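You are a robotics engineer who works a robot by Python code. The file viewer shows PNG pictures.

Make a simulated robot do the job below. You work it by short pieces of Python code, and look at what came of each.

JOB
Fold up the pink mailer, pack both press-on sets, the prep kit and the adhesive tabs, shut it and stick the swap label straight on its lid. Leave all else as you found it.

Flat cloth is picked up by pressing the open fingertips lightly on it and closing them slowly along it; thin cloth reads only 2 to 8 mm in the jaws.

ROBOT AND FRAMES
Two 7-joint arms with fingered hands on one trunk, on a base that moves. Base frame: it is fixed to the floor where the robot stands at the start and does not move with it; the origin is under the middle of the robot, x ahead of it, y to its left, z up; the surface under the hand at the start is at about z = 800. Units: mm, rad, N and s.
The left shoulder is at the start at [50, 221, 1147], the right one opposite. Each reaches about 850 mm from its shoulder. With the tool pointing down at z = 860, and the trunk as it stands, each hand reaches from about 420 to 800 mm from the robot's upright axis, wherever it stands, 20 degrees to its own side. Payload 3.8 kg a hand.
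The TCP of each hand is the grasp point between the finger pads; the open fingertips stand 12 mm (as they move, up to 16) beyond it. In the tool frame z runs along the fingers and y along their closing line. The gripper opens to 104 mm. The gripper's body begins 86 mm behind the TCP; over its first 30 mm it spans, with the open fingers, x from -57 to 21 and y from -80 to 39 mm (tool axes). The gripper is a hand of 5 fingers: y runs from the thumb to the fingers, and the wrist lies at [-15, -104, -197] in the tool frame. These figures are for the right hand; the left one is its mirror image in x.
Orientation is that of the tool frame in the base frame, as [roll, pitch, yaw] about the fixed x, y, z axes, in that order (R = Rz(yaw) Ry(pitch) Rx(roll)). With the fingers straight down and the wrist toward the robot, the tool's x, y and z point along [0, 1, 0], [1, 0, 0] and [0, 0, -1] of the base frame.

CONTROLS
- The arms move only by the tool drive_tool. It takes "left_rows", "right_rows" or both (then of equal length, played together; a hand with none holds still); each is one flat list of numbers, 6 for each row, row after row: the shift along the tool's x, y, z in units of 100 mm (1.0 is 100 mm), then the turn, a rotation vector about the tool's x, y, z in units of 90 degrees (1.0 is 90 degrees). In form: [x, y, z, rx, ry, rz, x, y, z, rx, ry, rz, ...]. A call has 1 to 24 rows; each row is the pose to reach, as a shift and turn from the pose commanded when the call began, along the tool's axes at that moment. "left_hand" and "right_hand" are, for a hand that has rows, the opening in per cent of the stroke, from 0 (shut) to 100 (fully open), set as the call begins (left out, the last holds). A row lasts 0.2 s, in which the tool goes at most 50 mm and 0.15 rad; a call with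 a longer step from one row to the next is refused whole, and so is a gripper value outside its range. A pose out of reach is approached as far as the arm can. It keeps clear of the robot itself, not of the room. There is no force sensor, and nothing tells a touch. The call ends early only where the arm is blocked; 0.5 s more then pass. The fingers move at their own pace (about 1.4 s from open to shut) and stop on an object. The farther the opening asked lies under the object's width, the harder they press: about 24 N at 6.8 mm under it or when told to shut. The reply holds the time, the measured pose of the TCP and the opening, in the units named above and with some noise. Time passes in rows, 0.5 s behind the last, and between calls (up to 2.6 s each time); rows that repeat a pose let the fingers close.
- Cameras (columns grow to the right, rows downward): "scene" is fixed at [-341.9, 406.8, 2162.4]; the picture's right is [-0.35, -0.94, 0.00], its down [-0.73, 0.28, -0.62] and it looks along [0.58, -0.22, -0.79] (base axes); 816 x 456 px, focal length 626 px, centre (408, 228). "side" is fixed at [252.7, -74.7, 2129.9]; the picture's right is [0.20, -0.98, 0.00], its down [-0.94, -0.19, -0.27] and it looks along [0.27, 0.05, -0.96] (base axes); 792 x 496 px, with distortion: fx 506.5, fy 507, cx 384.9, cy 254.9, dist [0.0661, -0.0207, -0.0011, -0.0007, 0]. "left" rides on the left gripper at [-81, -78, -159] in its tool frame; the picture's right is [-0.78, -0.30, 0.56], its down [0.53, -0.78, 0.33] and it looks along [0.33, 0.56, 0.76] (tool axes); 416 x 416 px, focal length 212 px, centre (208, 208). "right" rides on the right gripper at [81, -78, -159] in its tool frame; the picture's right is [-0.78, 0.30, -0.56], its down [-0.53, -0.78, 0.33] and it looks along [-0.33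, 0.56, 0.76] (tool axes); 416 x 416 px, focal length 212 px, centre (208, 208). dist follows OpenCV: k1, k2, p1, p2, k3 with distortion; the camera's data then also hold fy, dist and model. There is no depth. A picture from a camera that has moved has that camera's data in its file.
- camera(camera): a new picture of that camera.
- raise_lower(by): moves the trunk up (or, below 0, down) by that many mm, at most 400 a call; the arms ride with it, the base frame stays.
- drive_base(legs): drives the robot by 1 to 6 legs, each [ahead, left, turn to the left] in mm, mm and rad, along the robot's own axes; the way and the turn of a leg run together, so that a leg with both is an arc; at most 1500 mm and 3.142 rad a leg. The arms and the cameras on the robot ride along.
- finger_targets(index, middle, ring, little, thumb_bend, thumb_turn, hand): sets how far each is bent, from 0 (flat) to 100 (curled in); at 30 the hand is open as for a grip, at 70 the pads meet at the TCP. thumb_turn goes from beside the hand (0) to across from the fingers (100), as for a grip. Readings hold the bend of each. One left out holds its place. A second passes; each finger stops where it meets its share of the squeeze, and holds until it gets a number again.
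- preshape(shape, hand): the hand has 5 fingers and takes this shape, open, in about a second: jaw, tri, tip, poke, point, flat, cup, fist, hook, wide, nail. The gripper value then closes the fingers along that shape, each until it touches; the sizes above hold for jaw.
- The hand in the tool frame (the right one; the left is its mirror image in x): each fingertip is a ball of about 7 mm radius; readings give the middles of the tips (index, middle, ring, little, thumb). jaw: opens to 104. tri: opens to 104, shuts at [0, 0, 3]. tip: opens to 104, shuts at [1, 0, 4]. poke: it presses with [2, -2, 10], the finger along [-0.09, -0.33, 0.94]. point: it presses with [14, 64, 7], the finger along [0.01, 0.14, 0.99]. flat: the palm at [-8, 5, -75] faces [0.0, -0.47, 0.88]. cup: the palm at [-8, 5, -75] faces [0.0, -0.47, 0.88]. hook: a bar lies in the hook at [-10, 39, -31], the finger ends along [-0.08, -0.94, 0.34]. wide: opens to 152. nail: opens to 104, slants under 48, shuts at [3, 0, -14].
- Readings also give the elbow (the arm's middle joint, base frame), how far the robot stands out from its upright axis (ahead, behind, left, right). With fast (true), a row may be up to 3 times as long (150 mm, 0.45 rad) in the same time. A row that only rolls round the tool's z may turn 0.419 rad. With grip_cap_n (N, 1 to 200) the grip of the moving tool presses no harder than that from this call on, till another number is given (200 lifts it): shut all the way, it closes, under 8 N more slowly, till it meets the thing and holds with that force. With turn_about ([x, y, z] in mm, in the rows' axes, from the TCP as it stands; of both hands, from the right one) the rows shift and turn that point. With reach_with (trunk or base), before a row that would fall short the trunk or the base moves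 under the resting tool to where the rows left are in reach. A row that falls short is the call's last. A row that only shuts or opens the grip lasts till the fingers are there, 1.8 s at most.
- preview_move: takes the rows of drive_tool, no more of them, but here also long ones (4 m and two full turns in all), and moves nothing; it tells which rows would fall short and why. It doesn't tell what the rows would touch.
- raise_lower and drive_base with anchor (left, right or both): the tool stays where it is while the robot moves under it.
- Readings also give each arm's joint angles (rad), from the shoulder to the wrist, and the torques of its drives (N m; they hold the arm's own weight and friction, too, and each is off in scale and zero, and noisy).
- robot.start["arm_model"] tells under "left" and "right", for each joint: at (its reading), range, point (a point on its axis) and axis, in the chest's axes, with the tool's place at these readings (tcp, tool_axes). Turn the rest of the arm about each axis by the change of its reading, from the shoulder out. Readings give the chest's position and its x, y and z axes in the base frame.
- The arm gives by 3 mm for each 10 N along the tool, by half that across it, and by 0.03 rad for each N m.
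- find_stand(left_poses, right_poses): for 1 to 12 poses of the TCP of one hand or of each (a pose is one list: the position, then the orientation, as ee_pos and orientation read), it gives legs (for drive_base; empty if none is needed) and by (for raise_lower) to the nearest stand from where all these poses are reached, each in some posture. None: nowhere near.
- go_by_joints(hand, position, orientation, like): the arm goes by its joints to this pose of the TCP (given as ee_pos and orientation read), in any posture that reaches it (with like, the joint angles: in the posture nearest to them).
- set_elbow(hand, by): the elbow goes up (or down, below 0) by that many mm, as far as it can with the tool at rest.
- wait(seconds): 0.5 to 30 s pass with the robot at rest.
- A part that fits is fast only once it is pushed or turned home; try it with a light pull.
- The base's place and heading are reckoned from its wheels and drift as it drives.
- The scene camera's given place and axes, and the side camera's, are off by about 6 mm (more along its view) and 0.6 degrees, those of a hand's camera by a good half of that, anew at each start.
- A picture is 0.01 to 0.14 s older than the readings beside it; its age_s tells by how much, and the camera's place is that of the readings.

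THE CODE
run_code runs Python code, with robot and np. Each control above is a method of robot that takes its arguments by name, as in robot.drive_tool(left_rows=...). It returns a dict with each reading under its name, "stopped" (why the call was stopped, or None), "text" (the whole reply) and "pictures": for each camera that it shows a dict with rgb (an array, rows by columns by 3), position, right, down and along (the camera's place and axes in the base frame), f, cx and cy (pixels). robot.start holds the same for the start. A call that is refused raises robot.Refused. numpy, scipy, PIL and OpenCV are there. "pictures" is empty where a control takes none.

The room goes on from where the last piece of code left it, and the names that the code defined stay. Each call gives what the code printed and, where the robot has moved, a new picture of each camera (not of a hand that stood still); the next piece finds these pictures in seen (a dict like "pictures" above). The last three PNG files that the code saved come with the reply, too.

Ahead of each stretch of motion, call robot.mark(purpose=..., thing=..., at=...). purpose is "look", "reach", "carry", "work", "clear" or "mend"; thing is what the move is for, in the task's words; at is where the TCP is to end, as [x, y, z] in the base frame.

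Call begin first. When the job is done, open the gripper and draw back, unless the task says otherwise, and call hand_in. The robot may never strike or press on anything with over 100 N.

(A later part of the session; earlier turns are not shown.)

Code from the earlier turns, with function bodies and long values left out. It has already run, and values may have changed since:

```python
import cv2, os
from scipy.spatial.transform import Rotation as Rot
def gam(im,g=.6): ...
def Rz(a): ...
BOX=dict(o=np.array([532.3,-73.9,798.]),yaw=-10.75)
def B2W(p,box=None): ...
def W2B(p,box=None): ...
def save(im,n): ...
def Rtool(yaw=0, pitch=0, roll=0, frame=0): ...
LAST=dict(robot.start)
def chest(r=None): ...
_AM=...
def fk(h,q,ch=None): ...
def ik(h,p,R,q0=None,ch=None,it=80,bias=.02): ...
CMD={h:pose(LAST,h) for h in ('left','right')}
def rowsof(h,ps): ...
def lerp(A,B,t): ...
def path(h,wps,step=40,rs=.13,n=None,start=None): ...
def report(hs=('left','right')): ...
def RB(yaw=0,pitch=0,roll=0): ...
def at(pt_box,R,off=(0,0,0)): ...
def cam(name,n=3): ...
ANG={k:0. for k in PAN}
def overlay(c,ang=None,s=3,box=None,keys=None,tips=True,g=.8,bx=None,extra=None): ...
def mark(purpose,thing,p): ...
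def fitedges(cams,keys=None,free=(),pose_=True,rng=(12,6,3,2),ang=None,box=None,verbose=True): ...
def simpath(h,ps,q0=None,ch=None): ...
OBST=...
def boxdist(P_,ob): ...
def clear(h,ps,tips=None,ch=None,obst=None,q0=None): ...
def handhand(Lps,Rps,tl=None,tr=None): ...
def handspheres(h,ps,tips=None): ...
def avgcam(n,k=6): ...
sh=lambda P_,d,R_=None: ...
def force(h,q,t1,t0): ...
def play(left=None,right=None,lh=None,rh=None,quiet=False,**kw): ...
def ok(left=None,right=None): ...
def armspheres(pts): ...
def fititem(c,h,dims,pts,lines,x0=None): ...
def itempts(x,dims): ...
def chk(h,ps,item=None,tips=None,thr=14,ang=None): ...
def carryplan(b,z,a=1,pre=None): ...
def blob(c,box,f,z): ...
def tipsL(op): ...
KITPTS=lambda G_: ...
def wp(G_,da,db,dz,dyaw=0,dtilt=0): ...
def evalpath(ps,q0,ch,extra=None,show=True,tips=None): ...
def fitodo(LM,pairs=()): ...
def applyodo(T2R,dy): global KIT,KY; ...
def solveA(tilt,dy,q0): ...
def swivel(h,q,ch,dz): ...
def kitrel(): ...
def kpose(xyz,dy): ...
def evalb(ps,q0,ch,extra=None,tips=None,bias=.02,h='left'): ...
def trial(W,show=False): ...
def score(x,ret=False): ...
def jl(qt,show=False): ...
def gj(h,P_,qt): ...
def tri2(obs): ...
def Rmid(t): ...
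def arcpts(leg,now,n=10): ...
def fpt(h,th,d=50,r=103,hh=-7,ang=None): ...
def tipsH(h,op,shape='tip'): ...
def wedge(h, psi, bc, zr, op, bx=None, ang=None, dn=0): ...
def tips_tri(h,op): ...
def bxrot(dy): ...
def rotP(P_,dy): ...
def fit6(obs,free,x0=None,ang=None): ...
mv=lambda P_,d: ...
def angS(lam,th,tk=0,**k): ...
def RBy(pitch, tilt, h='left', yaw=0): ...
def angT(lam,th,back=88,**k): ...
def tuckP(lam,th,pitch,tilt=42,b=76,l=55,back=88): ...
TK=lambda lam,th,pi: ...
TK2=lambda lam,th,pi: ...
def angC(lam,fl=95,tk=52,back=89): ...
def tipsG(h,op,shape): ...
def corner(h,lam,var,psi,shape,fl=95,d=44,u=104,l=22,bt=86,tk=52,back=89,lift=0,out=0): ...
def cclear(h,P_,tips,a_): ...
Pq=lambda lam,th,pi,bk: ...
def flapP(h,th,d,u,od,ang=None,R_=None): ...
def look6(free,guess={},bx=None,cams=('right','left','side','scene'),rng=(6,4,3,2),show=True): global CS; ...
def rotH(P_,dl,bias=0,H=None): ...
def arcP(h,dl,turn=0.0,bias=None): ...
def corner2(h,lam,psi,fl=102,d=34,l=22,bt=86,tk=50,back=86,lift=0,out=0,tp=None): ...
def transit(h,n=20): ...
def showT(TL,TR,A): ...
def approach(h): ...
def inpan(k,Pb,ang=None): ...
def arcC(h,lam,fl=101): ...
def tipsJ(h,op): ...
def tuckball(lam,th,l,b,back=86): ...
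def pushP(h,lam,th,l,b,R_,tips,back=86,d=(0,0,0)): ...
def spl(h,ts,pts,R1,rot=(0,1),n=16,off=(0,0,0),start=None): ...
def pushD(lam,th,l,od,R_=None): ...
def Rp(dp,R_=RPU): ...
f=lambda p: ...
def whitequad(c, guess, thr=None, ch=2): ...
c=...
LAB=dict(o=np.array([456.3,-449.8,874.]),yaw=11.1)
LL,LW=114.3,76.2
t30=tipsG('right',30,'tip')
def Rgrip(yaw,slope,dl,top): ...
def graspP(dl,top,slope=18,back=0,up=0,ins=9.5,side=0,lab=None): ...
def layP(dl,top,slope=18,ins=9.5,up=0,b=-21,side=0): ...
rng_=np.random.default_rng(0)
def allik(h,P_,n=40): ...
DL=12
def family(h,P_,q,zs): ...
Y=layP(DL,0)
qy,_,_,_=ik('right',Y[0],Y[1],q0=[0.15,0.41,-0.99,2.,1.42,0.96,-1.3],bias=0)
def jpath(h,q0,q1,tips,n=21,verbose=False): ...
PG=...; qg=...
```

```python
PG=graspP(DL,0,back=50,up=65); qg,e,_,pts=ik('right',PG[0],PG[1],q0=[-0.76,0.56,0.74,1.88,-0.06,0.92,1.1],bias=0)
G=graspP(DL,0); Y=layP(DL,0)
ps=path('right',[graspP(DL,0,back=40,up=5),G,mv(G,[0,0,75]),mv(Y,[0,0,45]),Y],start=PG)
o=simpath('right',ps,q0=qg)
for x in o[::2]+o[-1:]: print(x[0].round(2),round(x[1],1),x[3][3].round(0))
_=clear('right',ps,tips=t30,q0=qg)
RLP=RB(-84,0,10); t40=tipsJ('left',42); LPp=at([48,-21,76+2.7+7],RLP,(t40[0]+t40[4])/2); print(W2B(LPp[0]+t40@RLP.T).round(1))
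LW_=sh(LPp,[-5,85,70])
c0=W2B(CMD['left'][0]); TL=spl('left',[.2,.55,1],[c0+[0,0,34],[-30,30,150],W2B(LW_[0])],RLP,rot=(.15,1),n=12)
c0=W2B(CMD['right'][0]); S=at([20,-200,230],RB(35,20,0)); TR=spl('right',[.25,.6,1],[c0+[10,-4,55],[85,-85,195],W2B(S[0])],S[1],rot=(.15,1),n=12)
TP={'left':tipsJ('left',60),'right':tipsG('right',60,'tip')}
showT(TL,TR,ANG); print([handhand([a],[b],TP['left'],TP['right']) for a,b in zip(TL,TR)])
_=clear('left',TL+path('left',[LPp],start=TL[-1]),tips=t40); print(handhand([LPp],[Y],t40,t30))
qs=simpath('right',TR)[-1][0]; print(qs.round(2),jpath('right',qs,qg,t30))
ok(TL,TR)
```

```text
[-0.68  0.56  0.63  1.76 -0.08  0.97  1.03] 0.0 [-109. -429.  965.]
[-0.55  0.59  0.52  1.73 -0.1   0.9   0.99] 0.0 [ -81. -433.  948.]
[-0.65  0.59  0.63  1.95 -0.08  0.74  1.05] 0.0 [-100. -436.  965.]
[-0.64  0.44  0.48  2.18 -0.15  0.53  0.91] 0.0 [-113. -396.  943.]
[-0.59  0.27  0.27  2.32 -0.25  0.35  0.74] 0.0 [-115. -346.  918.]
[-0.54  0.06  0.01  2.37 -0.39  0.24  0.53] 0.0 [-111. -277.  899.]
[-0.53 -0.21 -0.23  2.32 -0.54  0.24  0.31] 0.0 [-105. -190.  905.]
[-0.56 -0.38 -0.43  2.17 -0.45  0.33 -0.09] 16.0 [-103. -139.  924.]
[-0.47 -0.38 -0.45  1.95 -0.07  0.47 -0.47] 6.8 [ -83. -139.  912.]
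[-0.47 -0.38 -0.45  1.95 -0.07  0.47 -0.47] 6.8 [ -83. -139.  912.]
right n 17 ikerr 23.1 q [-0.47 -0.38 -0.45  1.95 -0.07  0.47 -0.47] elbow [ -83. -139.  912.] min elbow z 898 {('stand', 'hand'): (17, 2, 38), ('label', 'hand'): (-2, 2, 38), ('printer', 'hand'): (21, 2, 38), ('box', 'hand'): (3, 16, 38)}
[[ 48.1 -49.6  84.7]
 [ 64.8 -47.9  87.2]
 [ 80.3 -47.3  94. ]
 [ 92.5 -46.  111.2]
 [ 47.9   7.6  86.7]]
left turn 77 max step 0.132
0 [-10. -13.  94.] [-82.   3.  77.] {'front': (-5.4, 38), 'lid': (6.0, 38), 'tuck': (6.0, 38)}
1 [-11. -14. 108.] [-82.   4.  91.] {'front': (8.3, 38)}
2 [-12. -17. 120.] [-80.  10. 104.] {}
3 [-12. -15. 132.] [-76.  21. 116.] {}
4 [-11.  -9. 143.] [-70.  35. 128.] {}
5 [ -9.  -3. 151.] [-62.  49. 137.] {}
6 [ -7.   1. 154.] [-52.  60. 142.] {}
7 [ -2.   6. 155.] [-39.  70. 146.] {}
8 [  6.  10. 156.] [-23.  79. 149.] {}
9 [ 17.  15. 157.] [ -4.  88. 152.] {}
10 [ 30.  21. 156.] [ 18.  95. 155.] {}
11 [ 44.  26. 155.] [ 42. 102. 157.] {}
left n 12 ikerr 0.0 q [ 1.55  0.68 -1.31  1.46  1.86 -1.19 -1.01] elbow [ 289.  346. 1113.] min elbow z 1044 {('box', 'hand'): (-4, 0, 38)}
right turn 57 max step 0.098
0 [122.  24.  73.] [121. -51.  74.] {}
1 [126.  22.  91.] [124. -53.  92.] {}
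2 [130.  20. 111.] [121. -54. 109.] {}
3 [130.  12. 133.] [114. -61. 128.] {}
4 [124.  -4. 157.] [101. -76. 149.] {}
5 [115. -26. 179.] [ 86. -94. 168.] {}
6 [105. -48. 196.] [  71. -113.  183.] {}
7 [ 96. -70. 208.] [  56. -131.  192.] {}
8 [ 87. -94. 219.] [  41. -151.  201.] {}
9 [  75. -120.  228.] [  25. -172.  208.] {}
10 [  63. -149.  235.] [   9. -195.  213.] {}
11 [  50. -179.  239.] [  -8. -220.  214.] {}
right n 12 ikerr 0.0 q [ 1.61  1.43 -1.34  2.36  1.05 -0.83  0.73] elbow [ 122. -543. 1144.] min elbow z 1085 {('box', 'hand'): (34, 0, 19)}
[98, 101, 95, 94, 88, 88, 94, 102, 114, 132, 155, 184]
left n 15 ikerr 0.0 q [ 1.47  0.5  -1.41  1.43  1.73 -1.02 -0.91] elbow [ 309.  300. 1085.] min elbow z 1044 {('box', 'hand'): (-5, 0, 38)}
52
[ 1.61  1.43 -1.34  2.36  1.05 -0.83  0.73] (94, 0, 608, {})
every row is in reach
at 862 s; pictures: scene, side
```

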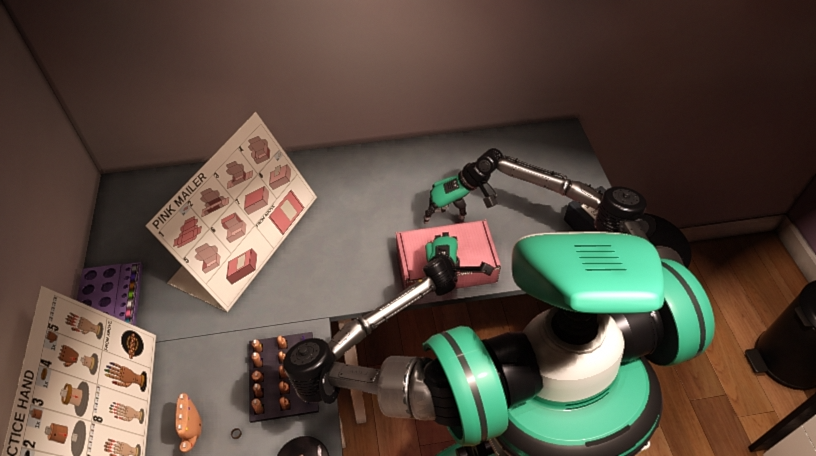

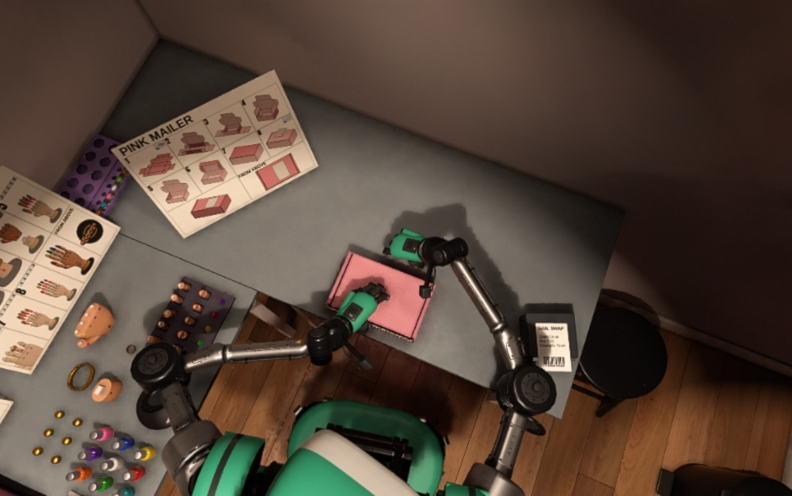

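```python
c0=W2B(CMD['left'][0]); TL=spl('left',[.2,.55,1],[c0+[-3,0,36],[-28,30,152],W2B(LW_[0])],RLP,rot=(.17,1),n=12)
ok(TL,TR); mark('clear','pink mailer',TL[-1])
r=play(TL,TR,rh=32,quiet=True); report()
CS={c:cam(c) for c in ('side','scene','right','left')}
b_,a_=fitedges(list(CS.values()),free=[],ang=ANG,rng=(6,4,3,2))
save(np.hstack([gam(cv2.resize(CS[c]['rgb'],None,fx=2.2,fy=2.2,interpolation=cv2.INTER_CUBIC),.8) for c in ('right','left')]),'a.png')
```

```text
every row is in reach
["left joints allow a turn about the tool's z of: [2.094, -3.665]", "right joints allow a turn about the tool's z of: [2.094, -3.665]"]
left box [ 44.8  61.2 159.1] err(box ax) [-0.7 -2.5 -0.2] rot [-0.2 -0.  -0.2] open 68.5 q [ 1.51  0.67 -1.26  1.48  1.82 -1.22 -1.  ] tq [16.39, 1.95, 6.36, 2.94, 0.27, 0.57, 0.23]
   tips box [[43.3, 17.8, 154.0], [60.2, 21.1, 157.8], [75.6, 20.9, 163.6], [88.3, 21.7, 178.3], [40.1, 103.7, 156.5]] bend [44.0, 43.0, 43.0, 44.0, 44.0, 99.0]
right box [  17.8 -199.7  229. ] err(box ax) [-2.2  0.3 -1. ] rot [ 0.1 -0.   0.1] open 33.1 q [ 1.54  1.43 -1.27  2.37  1.04 -0.84  0.73] tq [7.78, 1.16, 8.52, -0.6, -0.4, 0.59, -0.09]
   tips box [[38.2, -186.1, 233.8], [7.4, -218.9, 271.5], [11.2, -234.8, 279.6], [14.6, -247.5, 284.5], [-0.2, -212.8, 217.3]] bend [56.0, 93.0, 95.0, 96.0, 56.0, 100.0]
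fit [497.1 -14.2 798. ] -10.69 {} n [90, 164, 45, 83] med 0.34
at 865 s; pictures: scene, right, left, side, a.png
```

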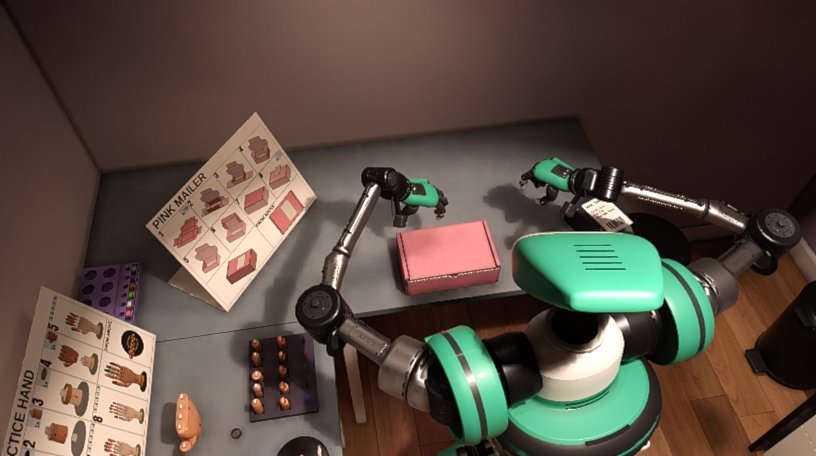

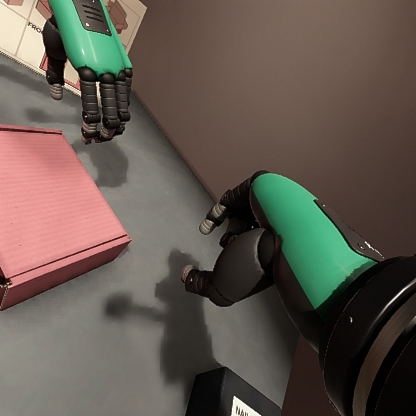

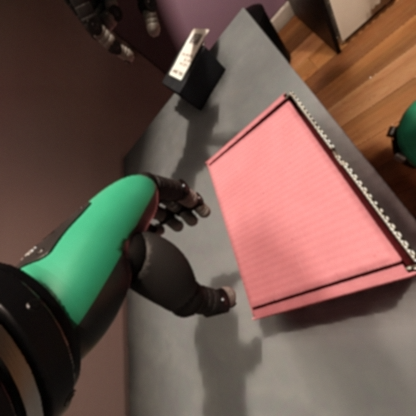

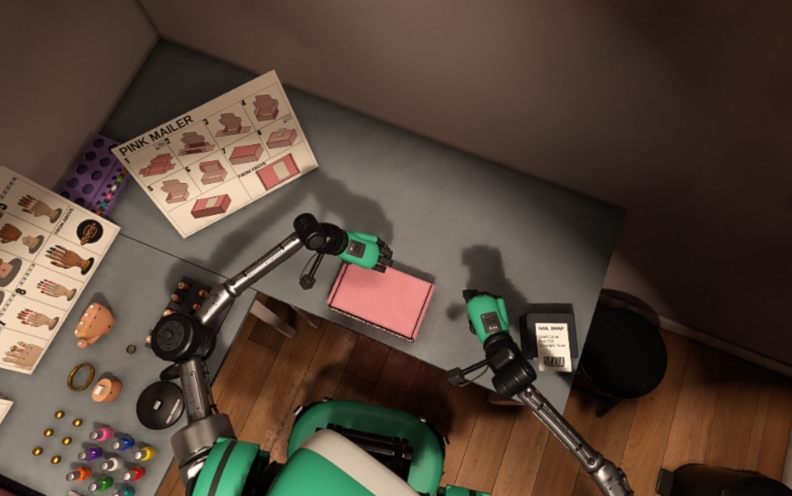

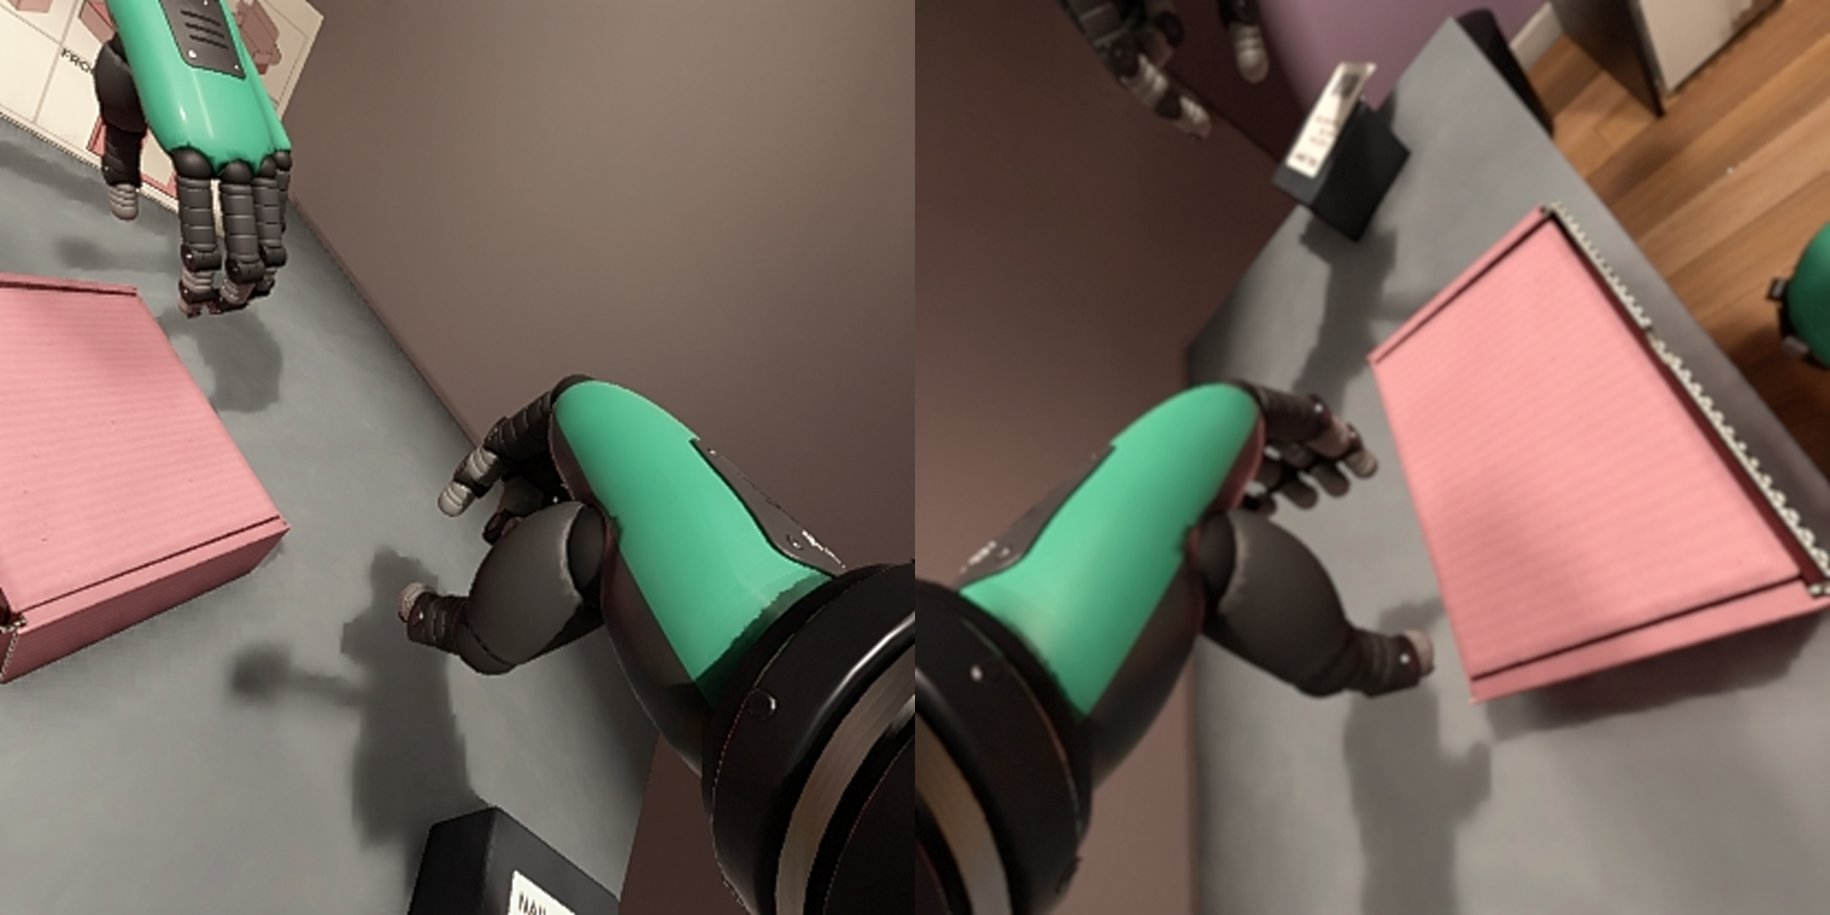

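```python
CB={c:avgcam(c,4) for c in ('side','scene','right','left')}
print(jpath('right',LAST['right_joint angles'],qg,t30))
mark('reach','swap label',G)
r=gj('right',PG,qg); print(r['text'][:400])
c=cam('right'); save(gam(cv2.resize(c['rgb'],None,fx=3,fy=3,interpolation=cv2.INTER_CUBIC),.7),'a.png')
```

```text
(98, 0, 600, {})
Traceback (most recent call last):
  File "code599", line 4, in <module>
    r=gj('right',PG,qg); print(r['text'][:400])
  File "code494", line 2, in gj
    v=P6(*P_); r=note_(robot.go_by_joints(hand=h,position=v[:3],orientation=v[3:],like=[float(x) for x in qt])); CMD[h]=P_; print(r['stopped']); report([h]); print(LAST[h+'_elbow']); return r
                       ~~~~~~~~~~~~~~~~~~^^^^^^^^^^^^^^^^^^^^^^^^^^^^^^^^^^^^^^^^^^^^^^^^^^^^^^^^^^^^^^^^^^^^^
Refused: it found no way there; nothing moved
at 865 s; pictures: scene, side
```

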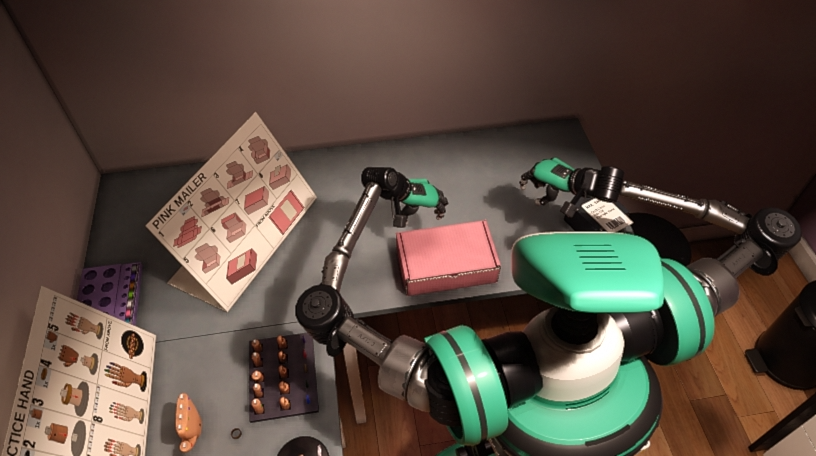

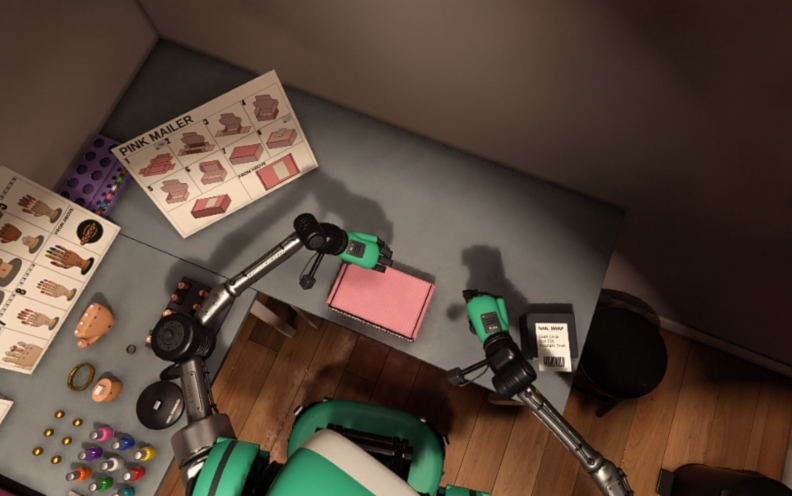

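```python
BOX.update(b_); Y=layP(DL,0)
def pv(h,ps):
    t=robot.preview_move(**{h+'_rows':rowsof(h,ps)})['text']; return ' | '.join(l for l in t.split('\n') if 'fingertips' not in l)
q0=np.array(LAST['right_joint angles'],float); ch=chest()
def fkpath(h,q0,q1,n): return [fk(h,q0+(np.array(q1)-q0)*t,ch)[:2] for t in np.linspace(0,1,n+1)[1:]]
tail=[graspP(DL,0,back=40,up=5),G,mv(G,[0,0,75]),mv(Y,[0,0,45]),Y]
print('direct',pv('right',[PG]+tail))
print('fk behind',pv('right',fkpath('right',q0,qg,16)[:-1]+[PG]+tail))
qo,_,_,pts=ik('right',PG[0],PG[1],q0=[0.6,1.6,-1.5,1.8,1.3,1.5,0.1],bias=0); print(qo.round(2),pts[3].round(0),jpath('right',q0,qo,t30))
print('fk out',pv('right',fkpath('right',q0,qo,16)[:-1]+[PG]+tail))
```

```text
direct every row is in reach
fk behind right hand would fall short: row 20 (row 20: the arm would meet the robot's body; short by 106.0 mm and 0.087 rad; another posture of the arm reaches the last pose; with reach_with the robot looks for a place from which the rows are in reach)
[ 0.55  1.87 -1.55  1.87  1.23  1.52  0.22] [  29. -546. 1199.] (79, 21, 371, {('stand', 'hand'): (17, np.float64(0.8)), ('label', 'hand'): (18, np.float64(0.85)), ('printer', 'hand'): (18, np.float64(0.8))})
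fk out every row is in reach
at 865 s; pictures: scene, side
```

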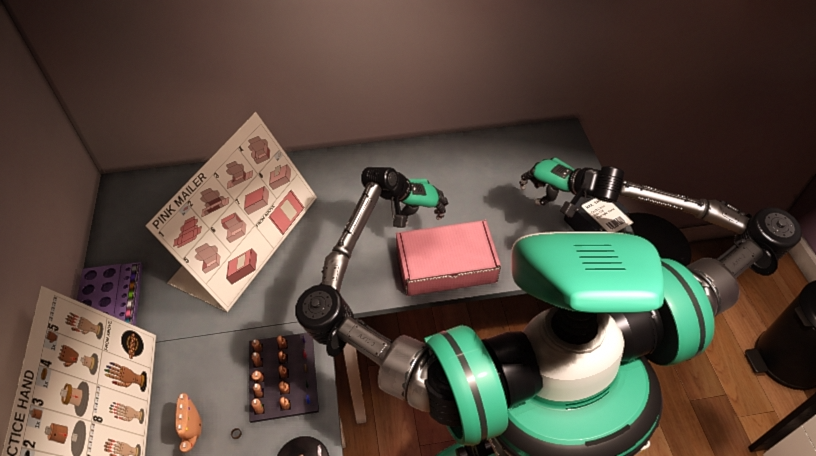

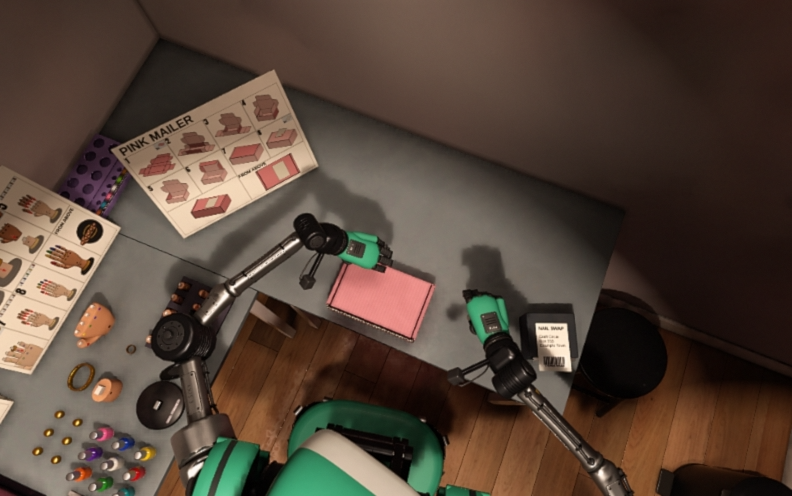

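```python
def hclear(h,ps,tips):
    best={}
    for i,P_ in enumerate(ps):
        C,r=handspheres(h,P_,tips)
        for k,ob in OBST.items():
            d=(boxdist(C,ob)-r)
            if d.min()<best.get(k,(1e9,))[0]: best[k]=(round(d.min()),i,int(d.argmin()))
    return {k:v for k,v in best.items() if v[0]<60}
PGh=graspP(DL,0,back=55,up=100); qh,_,_,pts=ik('right',PGh[0],PGh[1],q0=[0.7,1.6,-1.5,1.8,1.3,1.5,0.1],bias=0); print(qh.round(2),pts[3].round(0))
PG2=graspP(DL,0,back=48,up=8)
A=path('right',fkpath('right',q0,qh,8)[:-1]+[PGh,PG2],rs=.14); B=path('right',[graspP(DL,0,back=55,up=70),PG2],rs=.14)
for nm,ps in(('A',A),('B',B)):
    print(nm,len(ps),hclear('right',ps,t30),pv('right',ps+tail[1:]) if len(ps)<=20 else pv('right',ps[:24]))
    o=simpath('right',ps); print(np.array([x[0] for x in o]).round(2)[::2], max(x[1] for x in o))
```

```text
[ 0.62  1.98 -1.57  1.95  1.22  1.48  0.26] [  10. -538. 1226.]
A 13 {'stand': (42, 6, 38), 'label': (33, 12, 18), 'table': (55, 12, 38), 'printer': (44, 6, 38)} every row is in reach
[[ 1.46  1.49 -1.32  2.33  1.06 -0.59  0.69]
 [ 1.29  1.62 -1.44  2.23  1.07 -0.05  0.6 ]
 [ 1.27  1.75 -1.67  2.14  1.08  0.44  0.5 ]
 [ 1.22  1.85 -1.8   2.06  1.07  0.8   0.44]
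 [ 1.2   1.96 -1.9   2.    1.05  1.09  0.39]
 [ 1.21  1.98 -2.01  1.91  1.03  1.31  0.33]
 [ 1.22  1.72 -2.21  1.71  1.14  1.48  0.21]] 0.0012105522512710157
B 10 {'stand': (56, 9, 18), 'label': (33, 9, 18), 'table': (55, 9, 38)} every row is in reach
[[ 1.46  1.64 -1.31  2.44  0.93 -0.59  0.76]
 [ 1.61  1.99 -1.72  2.47  0.42 -0.11  1.02]
 [ 1.92  2.26 -2.15  2.34  0.25  0.29  0.94]
 [ 2.06  2.38 -2.33  2.09  0.26  0.7   0.85]
 [ 2.22  2.39 -2.51  1.81  0.28  0.99  0.79]] 32.13555322007746
at 865 s; pictures: scene, side
```

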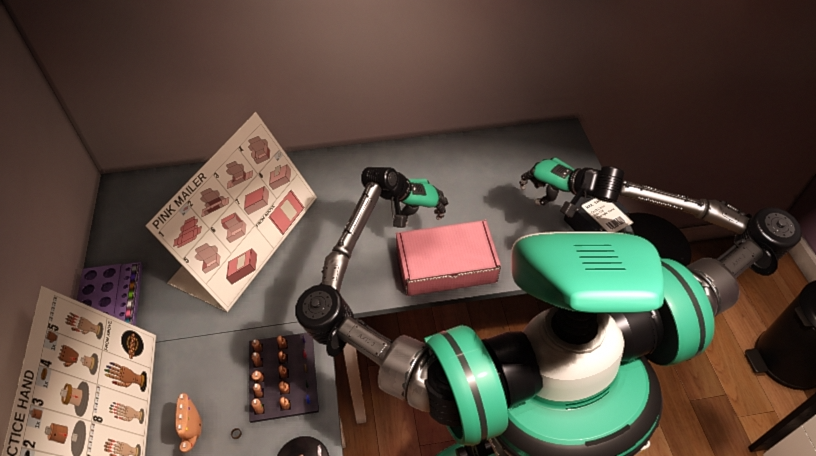

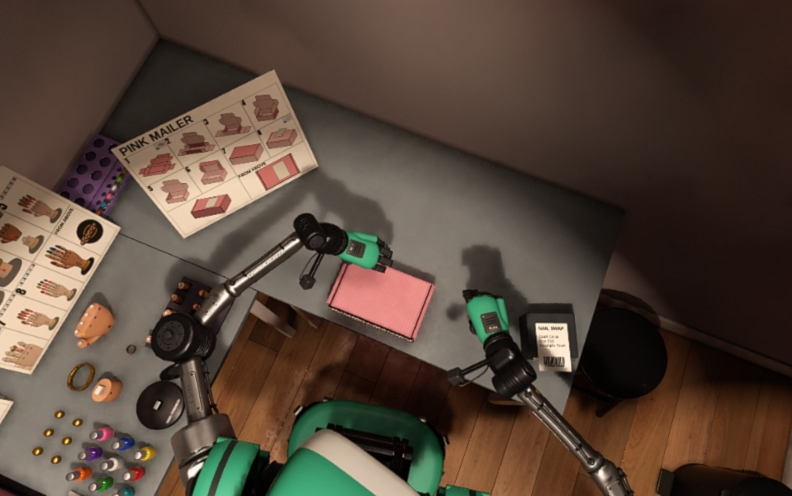

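```python
mark('reach','swap label',G)
r=play(None,A,quiet=True); report(('right',)); print(LAST['right_elbow'])
c=avgcam('right',4); LQ=LAB['o']+np.array([[1,1,0],[1,-1,0],[-1,-1,0],[-1,1,0]])*[LL/2,LW/2,0]@Rz(LAB['yaw']).T
save(overlay(c,keys=[],s=3,extra=[LQ],g=.7),'a.png')
```

```text
["right joints allow a turn about the tool's z of: [4.712, -3.316]"]
right box [ -48.7 -483.4   83.7] err(box ax) [-2.8 -1.  -1.4] rot [-0.1 -0.   0.2] open 33.1 q [ 1.16  1.72 -2.15  1.71  1.14  1.5   0.21] tq [2.24, 7.5, 5.49, 0.54, 0.1, 0.92, -0.05]
   tips box [[-38.2, -478.8, 106.0], [-81.0, -517.0, 93.7], [-81.1, -535.2, 92.9], [-79.9, -549.1, 91.5], [-53.0, -484.8, 59.0]] bend [56.0, 93.0, 95.0, 96.0, 56.0, 100.0]
[27.0, -550.0, 1141.9]
at 868 s; pictures: scene, right, side, a.png
```

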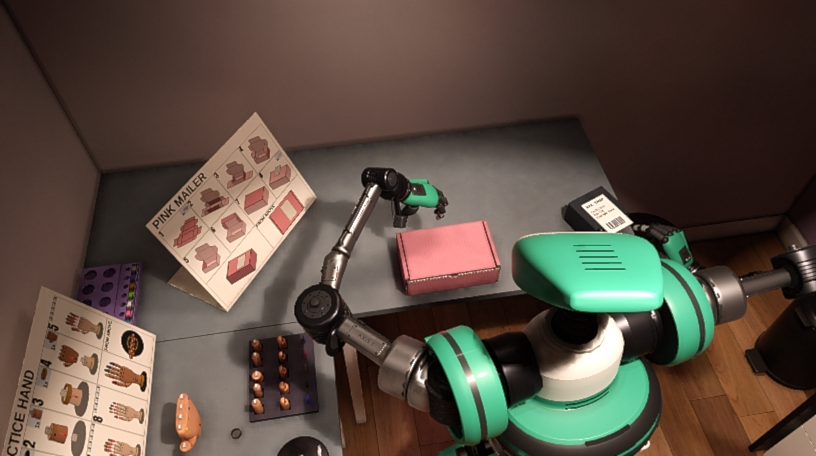

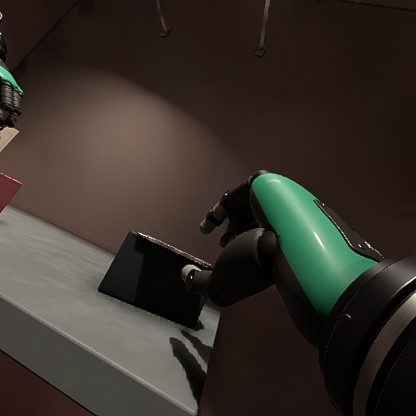

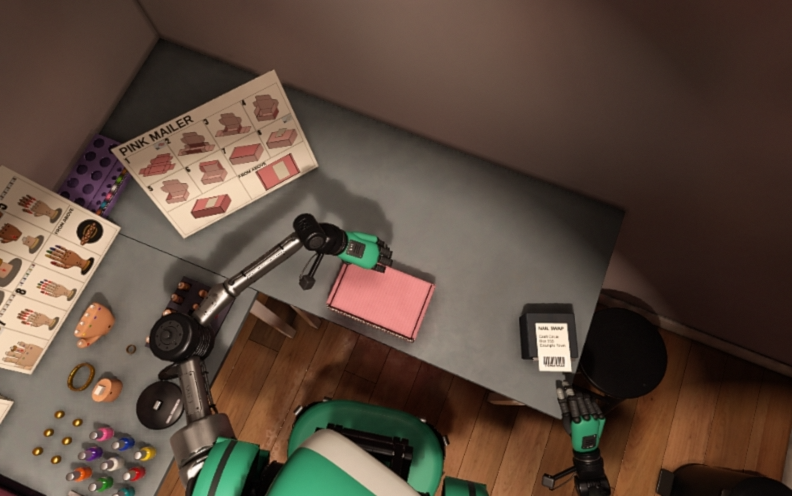

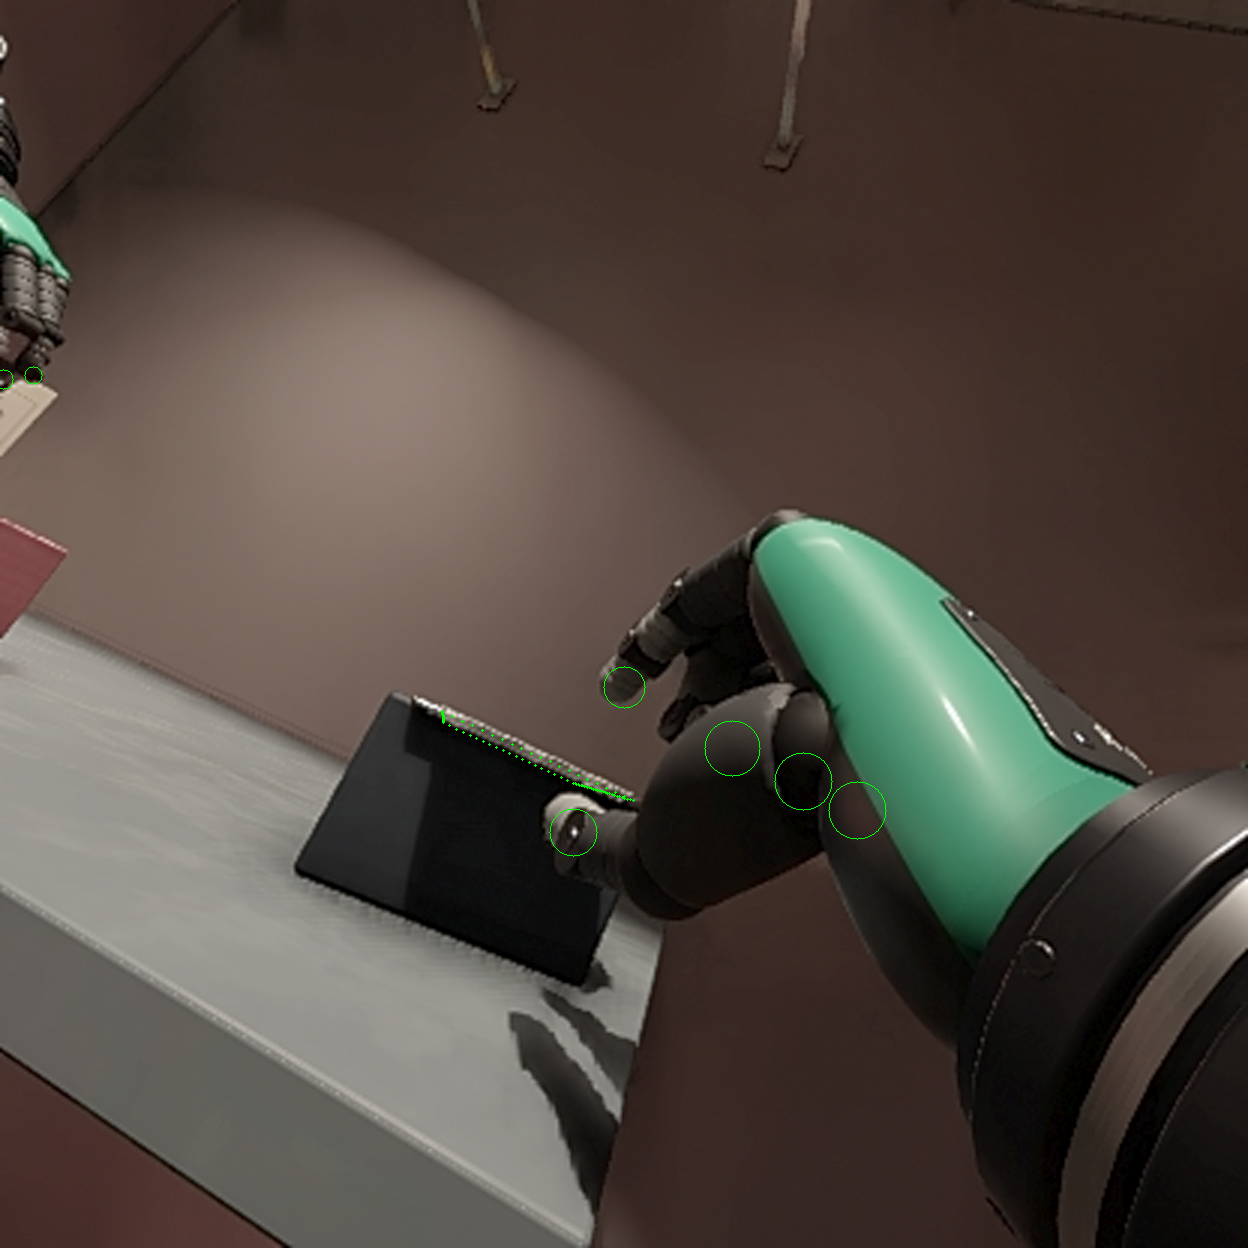

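```python
save(overlay(c,keys=[],s=11,box=(120,215,225,290),extra=[LQ],g=.6),'a.png')
cs=avgcam('side',6); cs2=dict(cs); cs2['position']=cs['position']-[4.5,1.5,0]
save(overlay(cs2,keys=[],s=12,box=(520,310,610,405),extra=[LQ],g=.7),'b.png')
print(c['position'].round(1))
```

```text
[ 165.2 -473.8  863.9]
at 868 s; pictures: a.png, b.png
```

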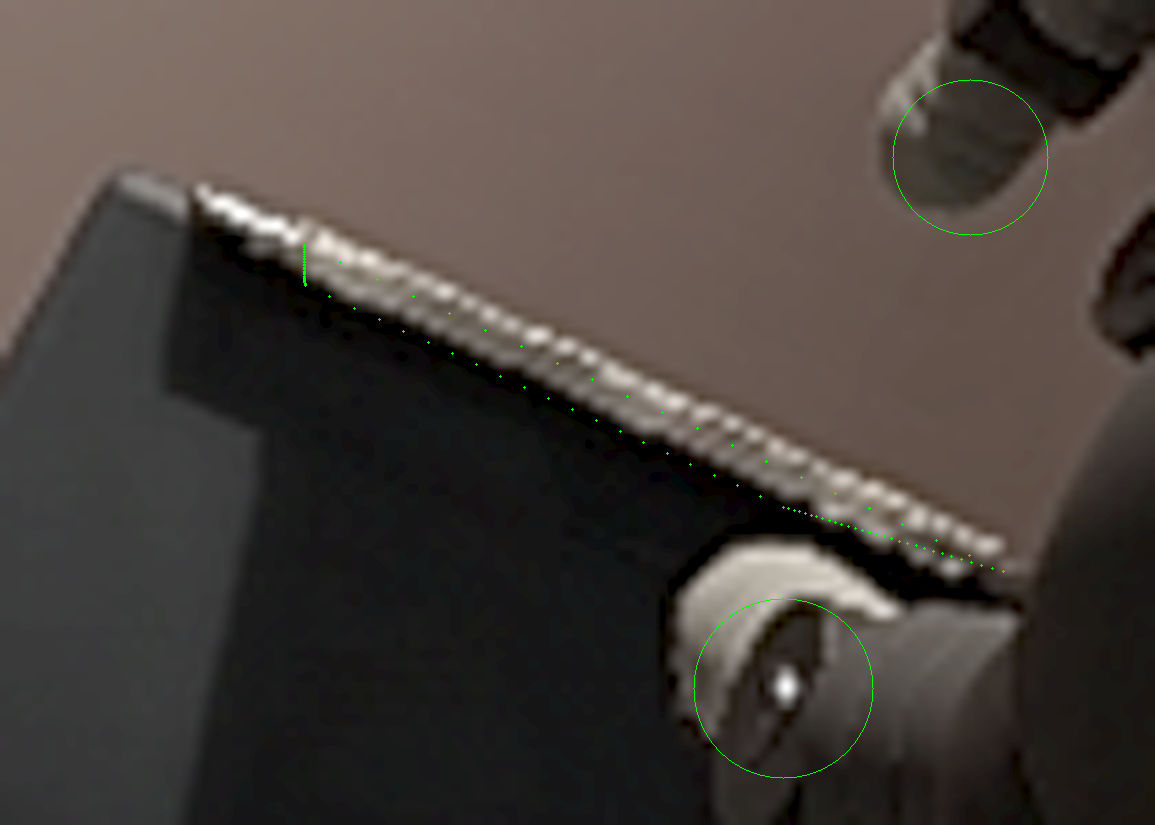

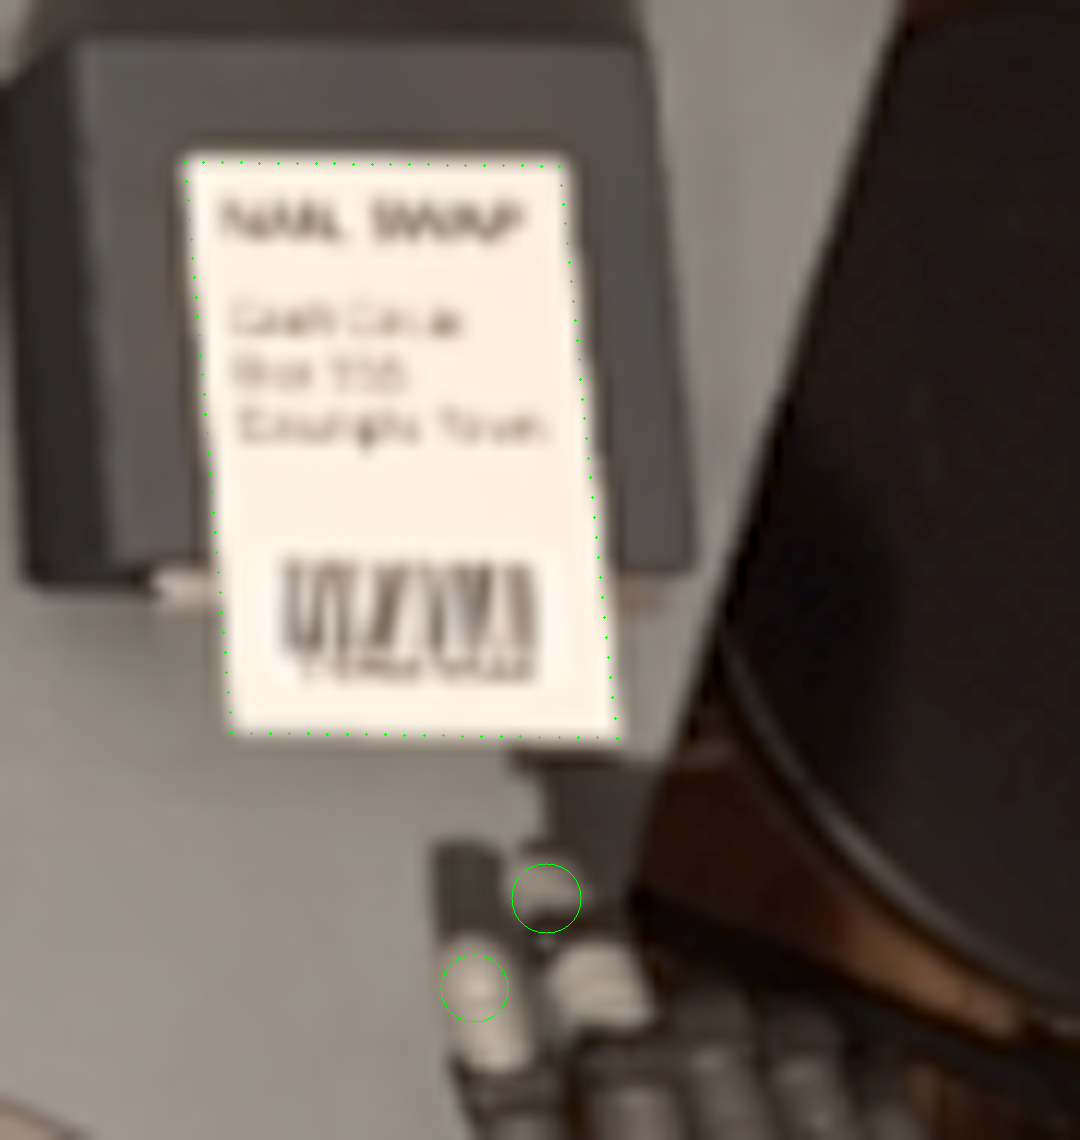

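```python
LAB['o'][2]=874.5
G=mv(graspP(DL,0,ins=10),[2,0.5,1.2])
R=[lerp(CMD['right'],mv(G,[-20,-8,0]),1),mv(G,[-8,-3,0]),G]
ok(None,R); r=play(None,R,quiet=True)
r=play(None,[G],rh=0,quiet=True,grip_cap_n=10); report(('right',)); print(LAST['right_fingertips'])
c=avgcam('right',3); save(overlay(c,keys=[],s=7,box=(110,180,270,310),extra=[LQ],g=.6),'a.png')
cs=avgcam('side',4); cs2=dict(cs); cs2['position']=cs['position']-[4.5,1.5,0]
save(overlay(cs2,keys=[],s=10,box=(520,310,610,405),extra=[LQ],g=.7),'b.png')
```

```text
every row is in reach
["right joints allow a turn about the tool's z of: [2.094, -3.316]"]
["right joints allow a turn about the tool's z of: [2.094, -3.316]"]
right box [  -3.1 -453.7   77. ] err(box ax) [ 0.8  0.5 -1.8] rot [-0.1  0.1  0.2] open 0.1 q [ 1.18  1.62 -2.11  1.68  1.2   1.42  0.17] tq [3.23, 6.26, 5.72, 0.09, 0.18, 0.98, -0.08]
   tips box [[0.7, -450.4, 82.3], [-35.4, -487.3, 87.1], [-35.5, -505.5, 86.3], [-34.4, -519.4, 85.0], [-2.7, -453.2, 69.6]] bend [68.0, 93.0, 95.0, 96.0, 70.0, 100.0]
[[1.0, 6.5, 3.2], [-9.6, -3.7, -46.6], [-24.8, -6.6, -56.3], [-37.1, -9.2, -62.5], [-0.3, -6.9, 2.8]]
at 871 s; pictures: scene, right, side, a.png, b.png
```

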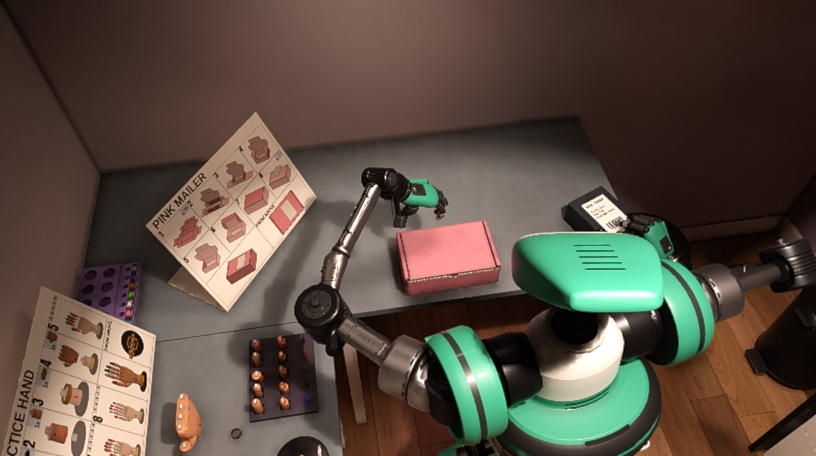

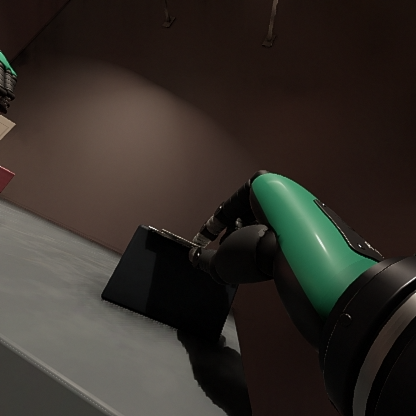

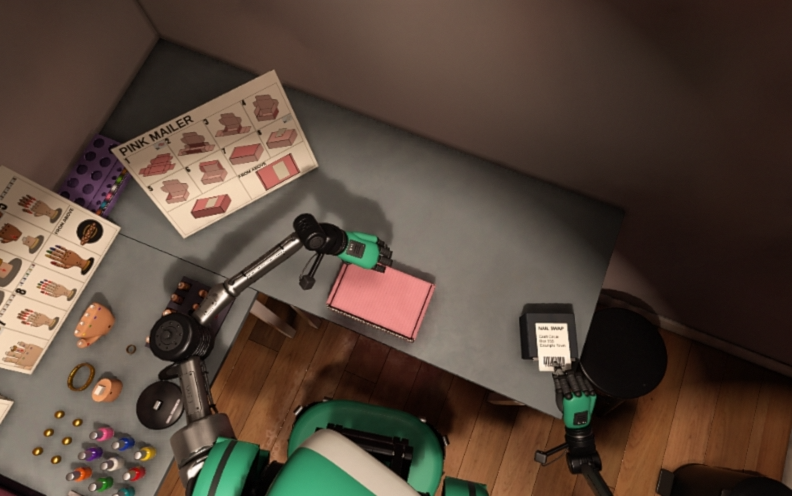

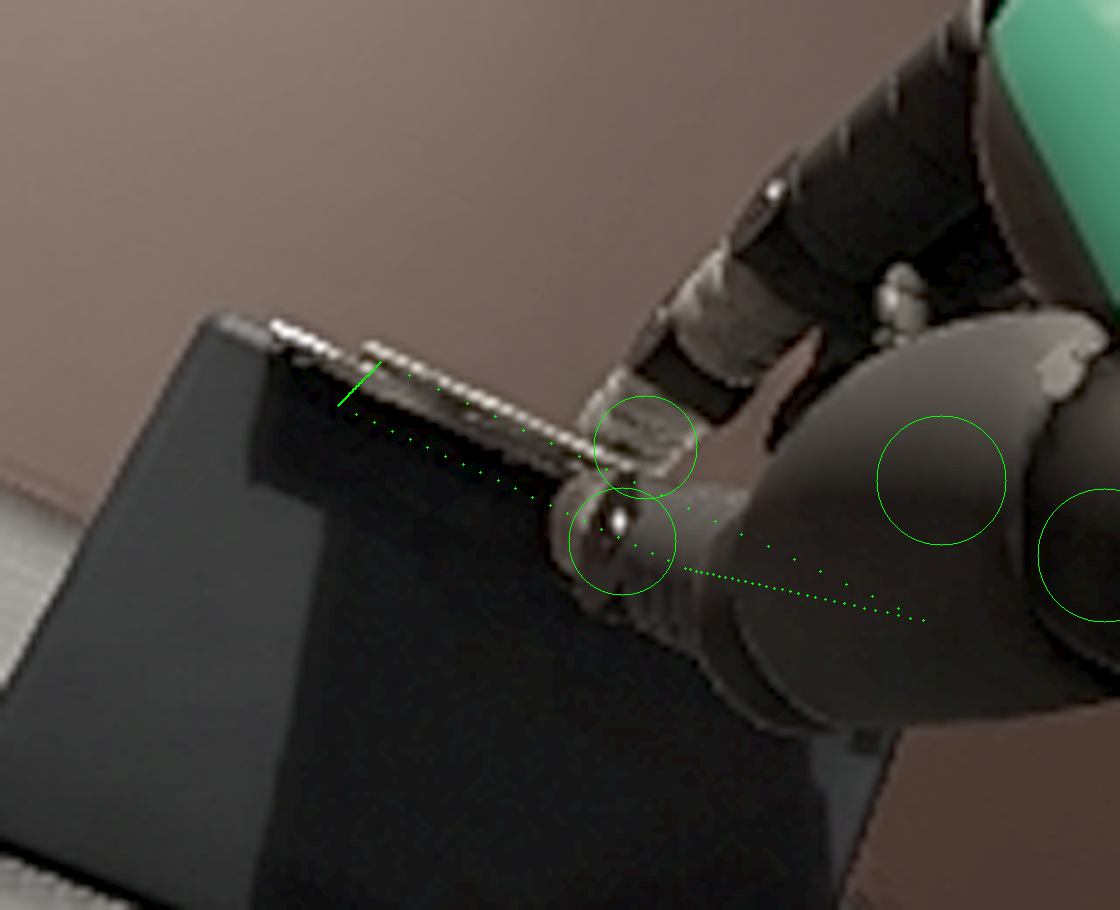

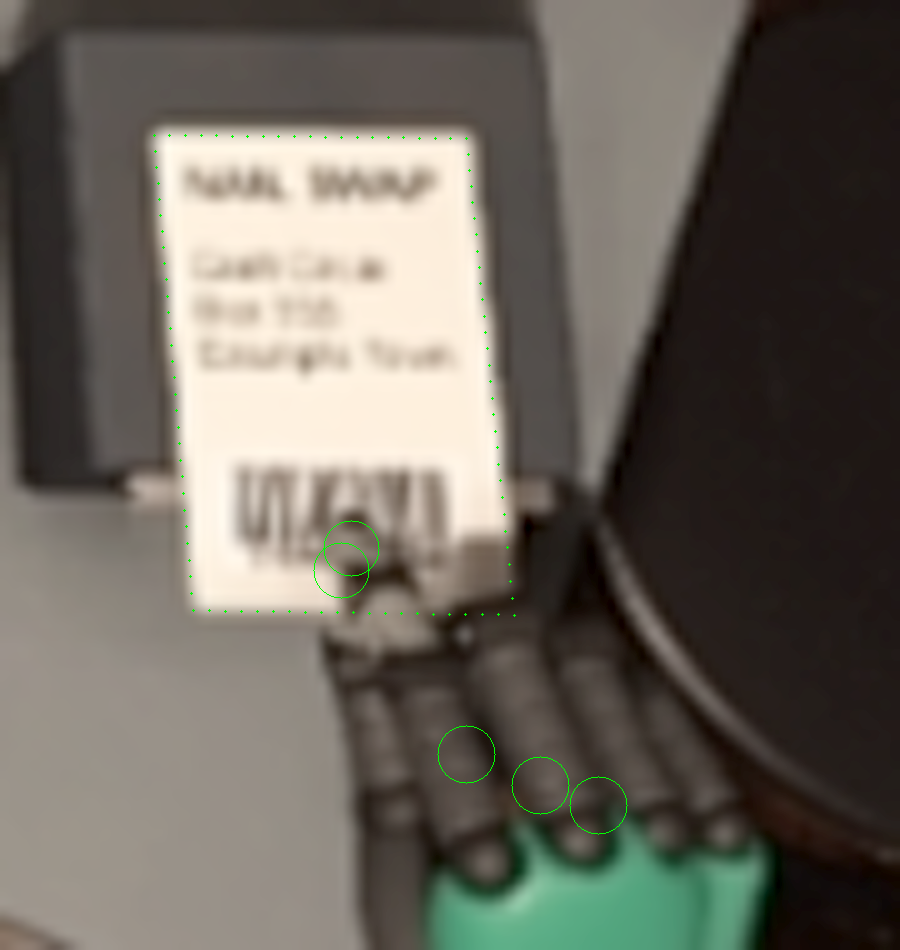

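```python
t0={'right':LAST['right_joint torques']}
R=[mv(G,[0,0,z]) for z in (4,9,16,25,36)]
ok(None,R); mark('carry','swap label',Y); r=play(None,R,quiet=True); report(('right',)); print(force('right',LAST['right_joint angles'],LAST['right_joint torques'],t0['right']))
c=avgcam('right',3); save(overlay(c,keys=[],s=6,box=(90,180,280,340),extra=[LQ],g=.6),'a.png')
cs=avgcam('side',4); cs2=dict(cs); cs2['position']=cs['position']-[4.5,1.5,0]
save(overlay(cs2,keys=[],s=10,box=(520,305,610,400),extra=[LQ],g=.7),'b.png')
```

```text
every row is in reach
["right joints allow a turn about the tool's z of: [1.92, -3.491]"]
right box [  -5.7 -453.8  115. ] err(box ax) [-1.8  0.4  0.2] rot [ 0.2 -0.   0.1] open 0.1 q [ 1.2   1.74 -2.03  1.8   1.16  1.32  0.21] tq [2.58, 6.21, 6.12, 0.53, 0.24, 0.96, -0.06]
   tips box [[-2.0, -449.0, 118.6], [-47.2, -492.1, 130.0], [-44.5, -510.4, 128.1], [-41.4, -523.4, 127.9], [-5.9, -453.0, 108.6]] bend [70.0, 100.0, 100.0, 100.0, 71.0, 100.0]
(array([0.3, 0.5, 0.1]), array([-0.8,  0.2,  0.3,  0.3,  0.1, -0. ,  0. ]))
at 872 s; pictures: scene, right, side, a.png, b.png
```

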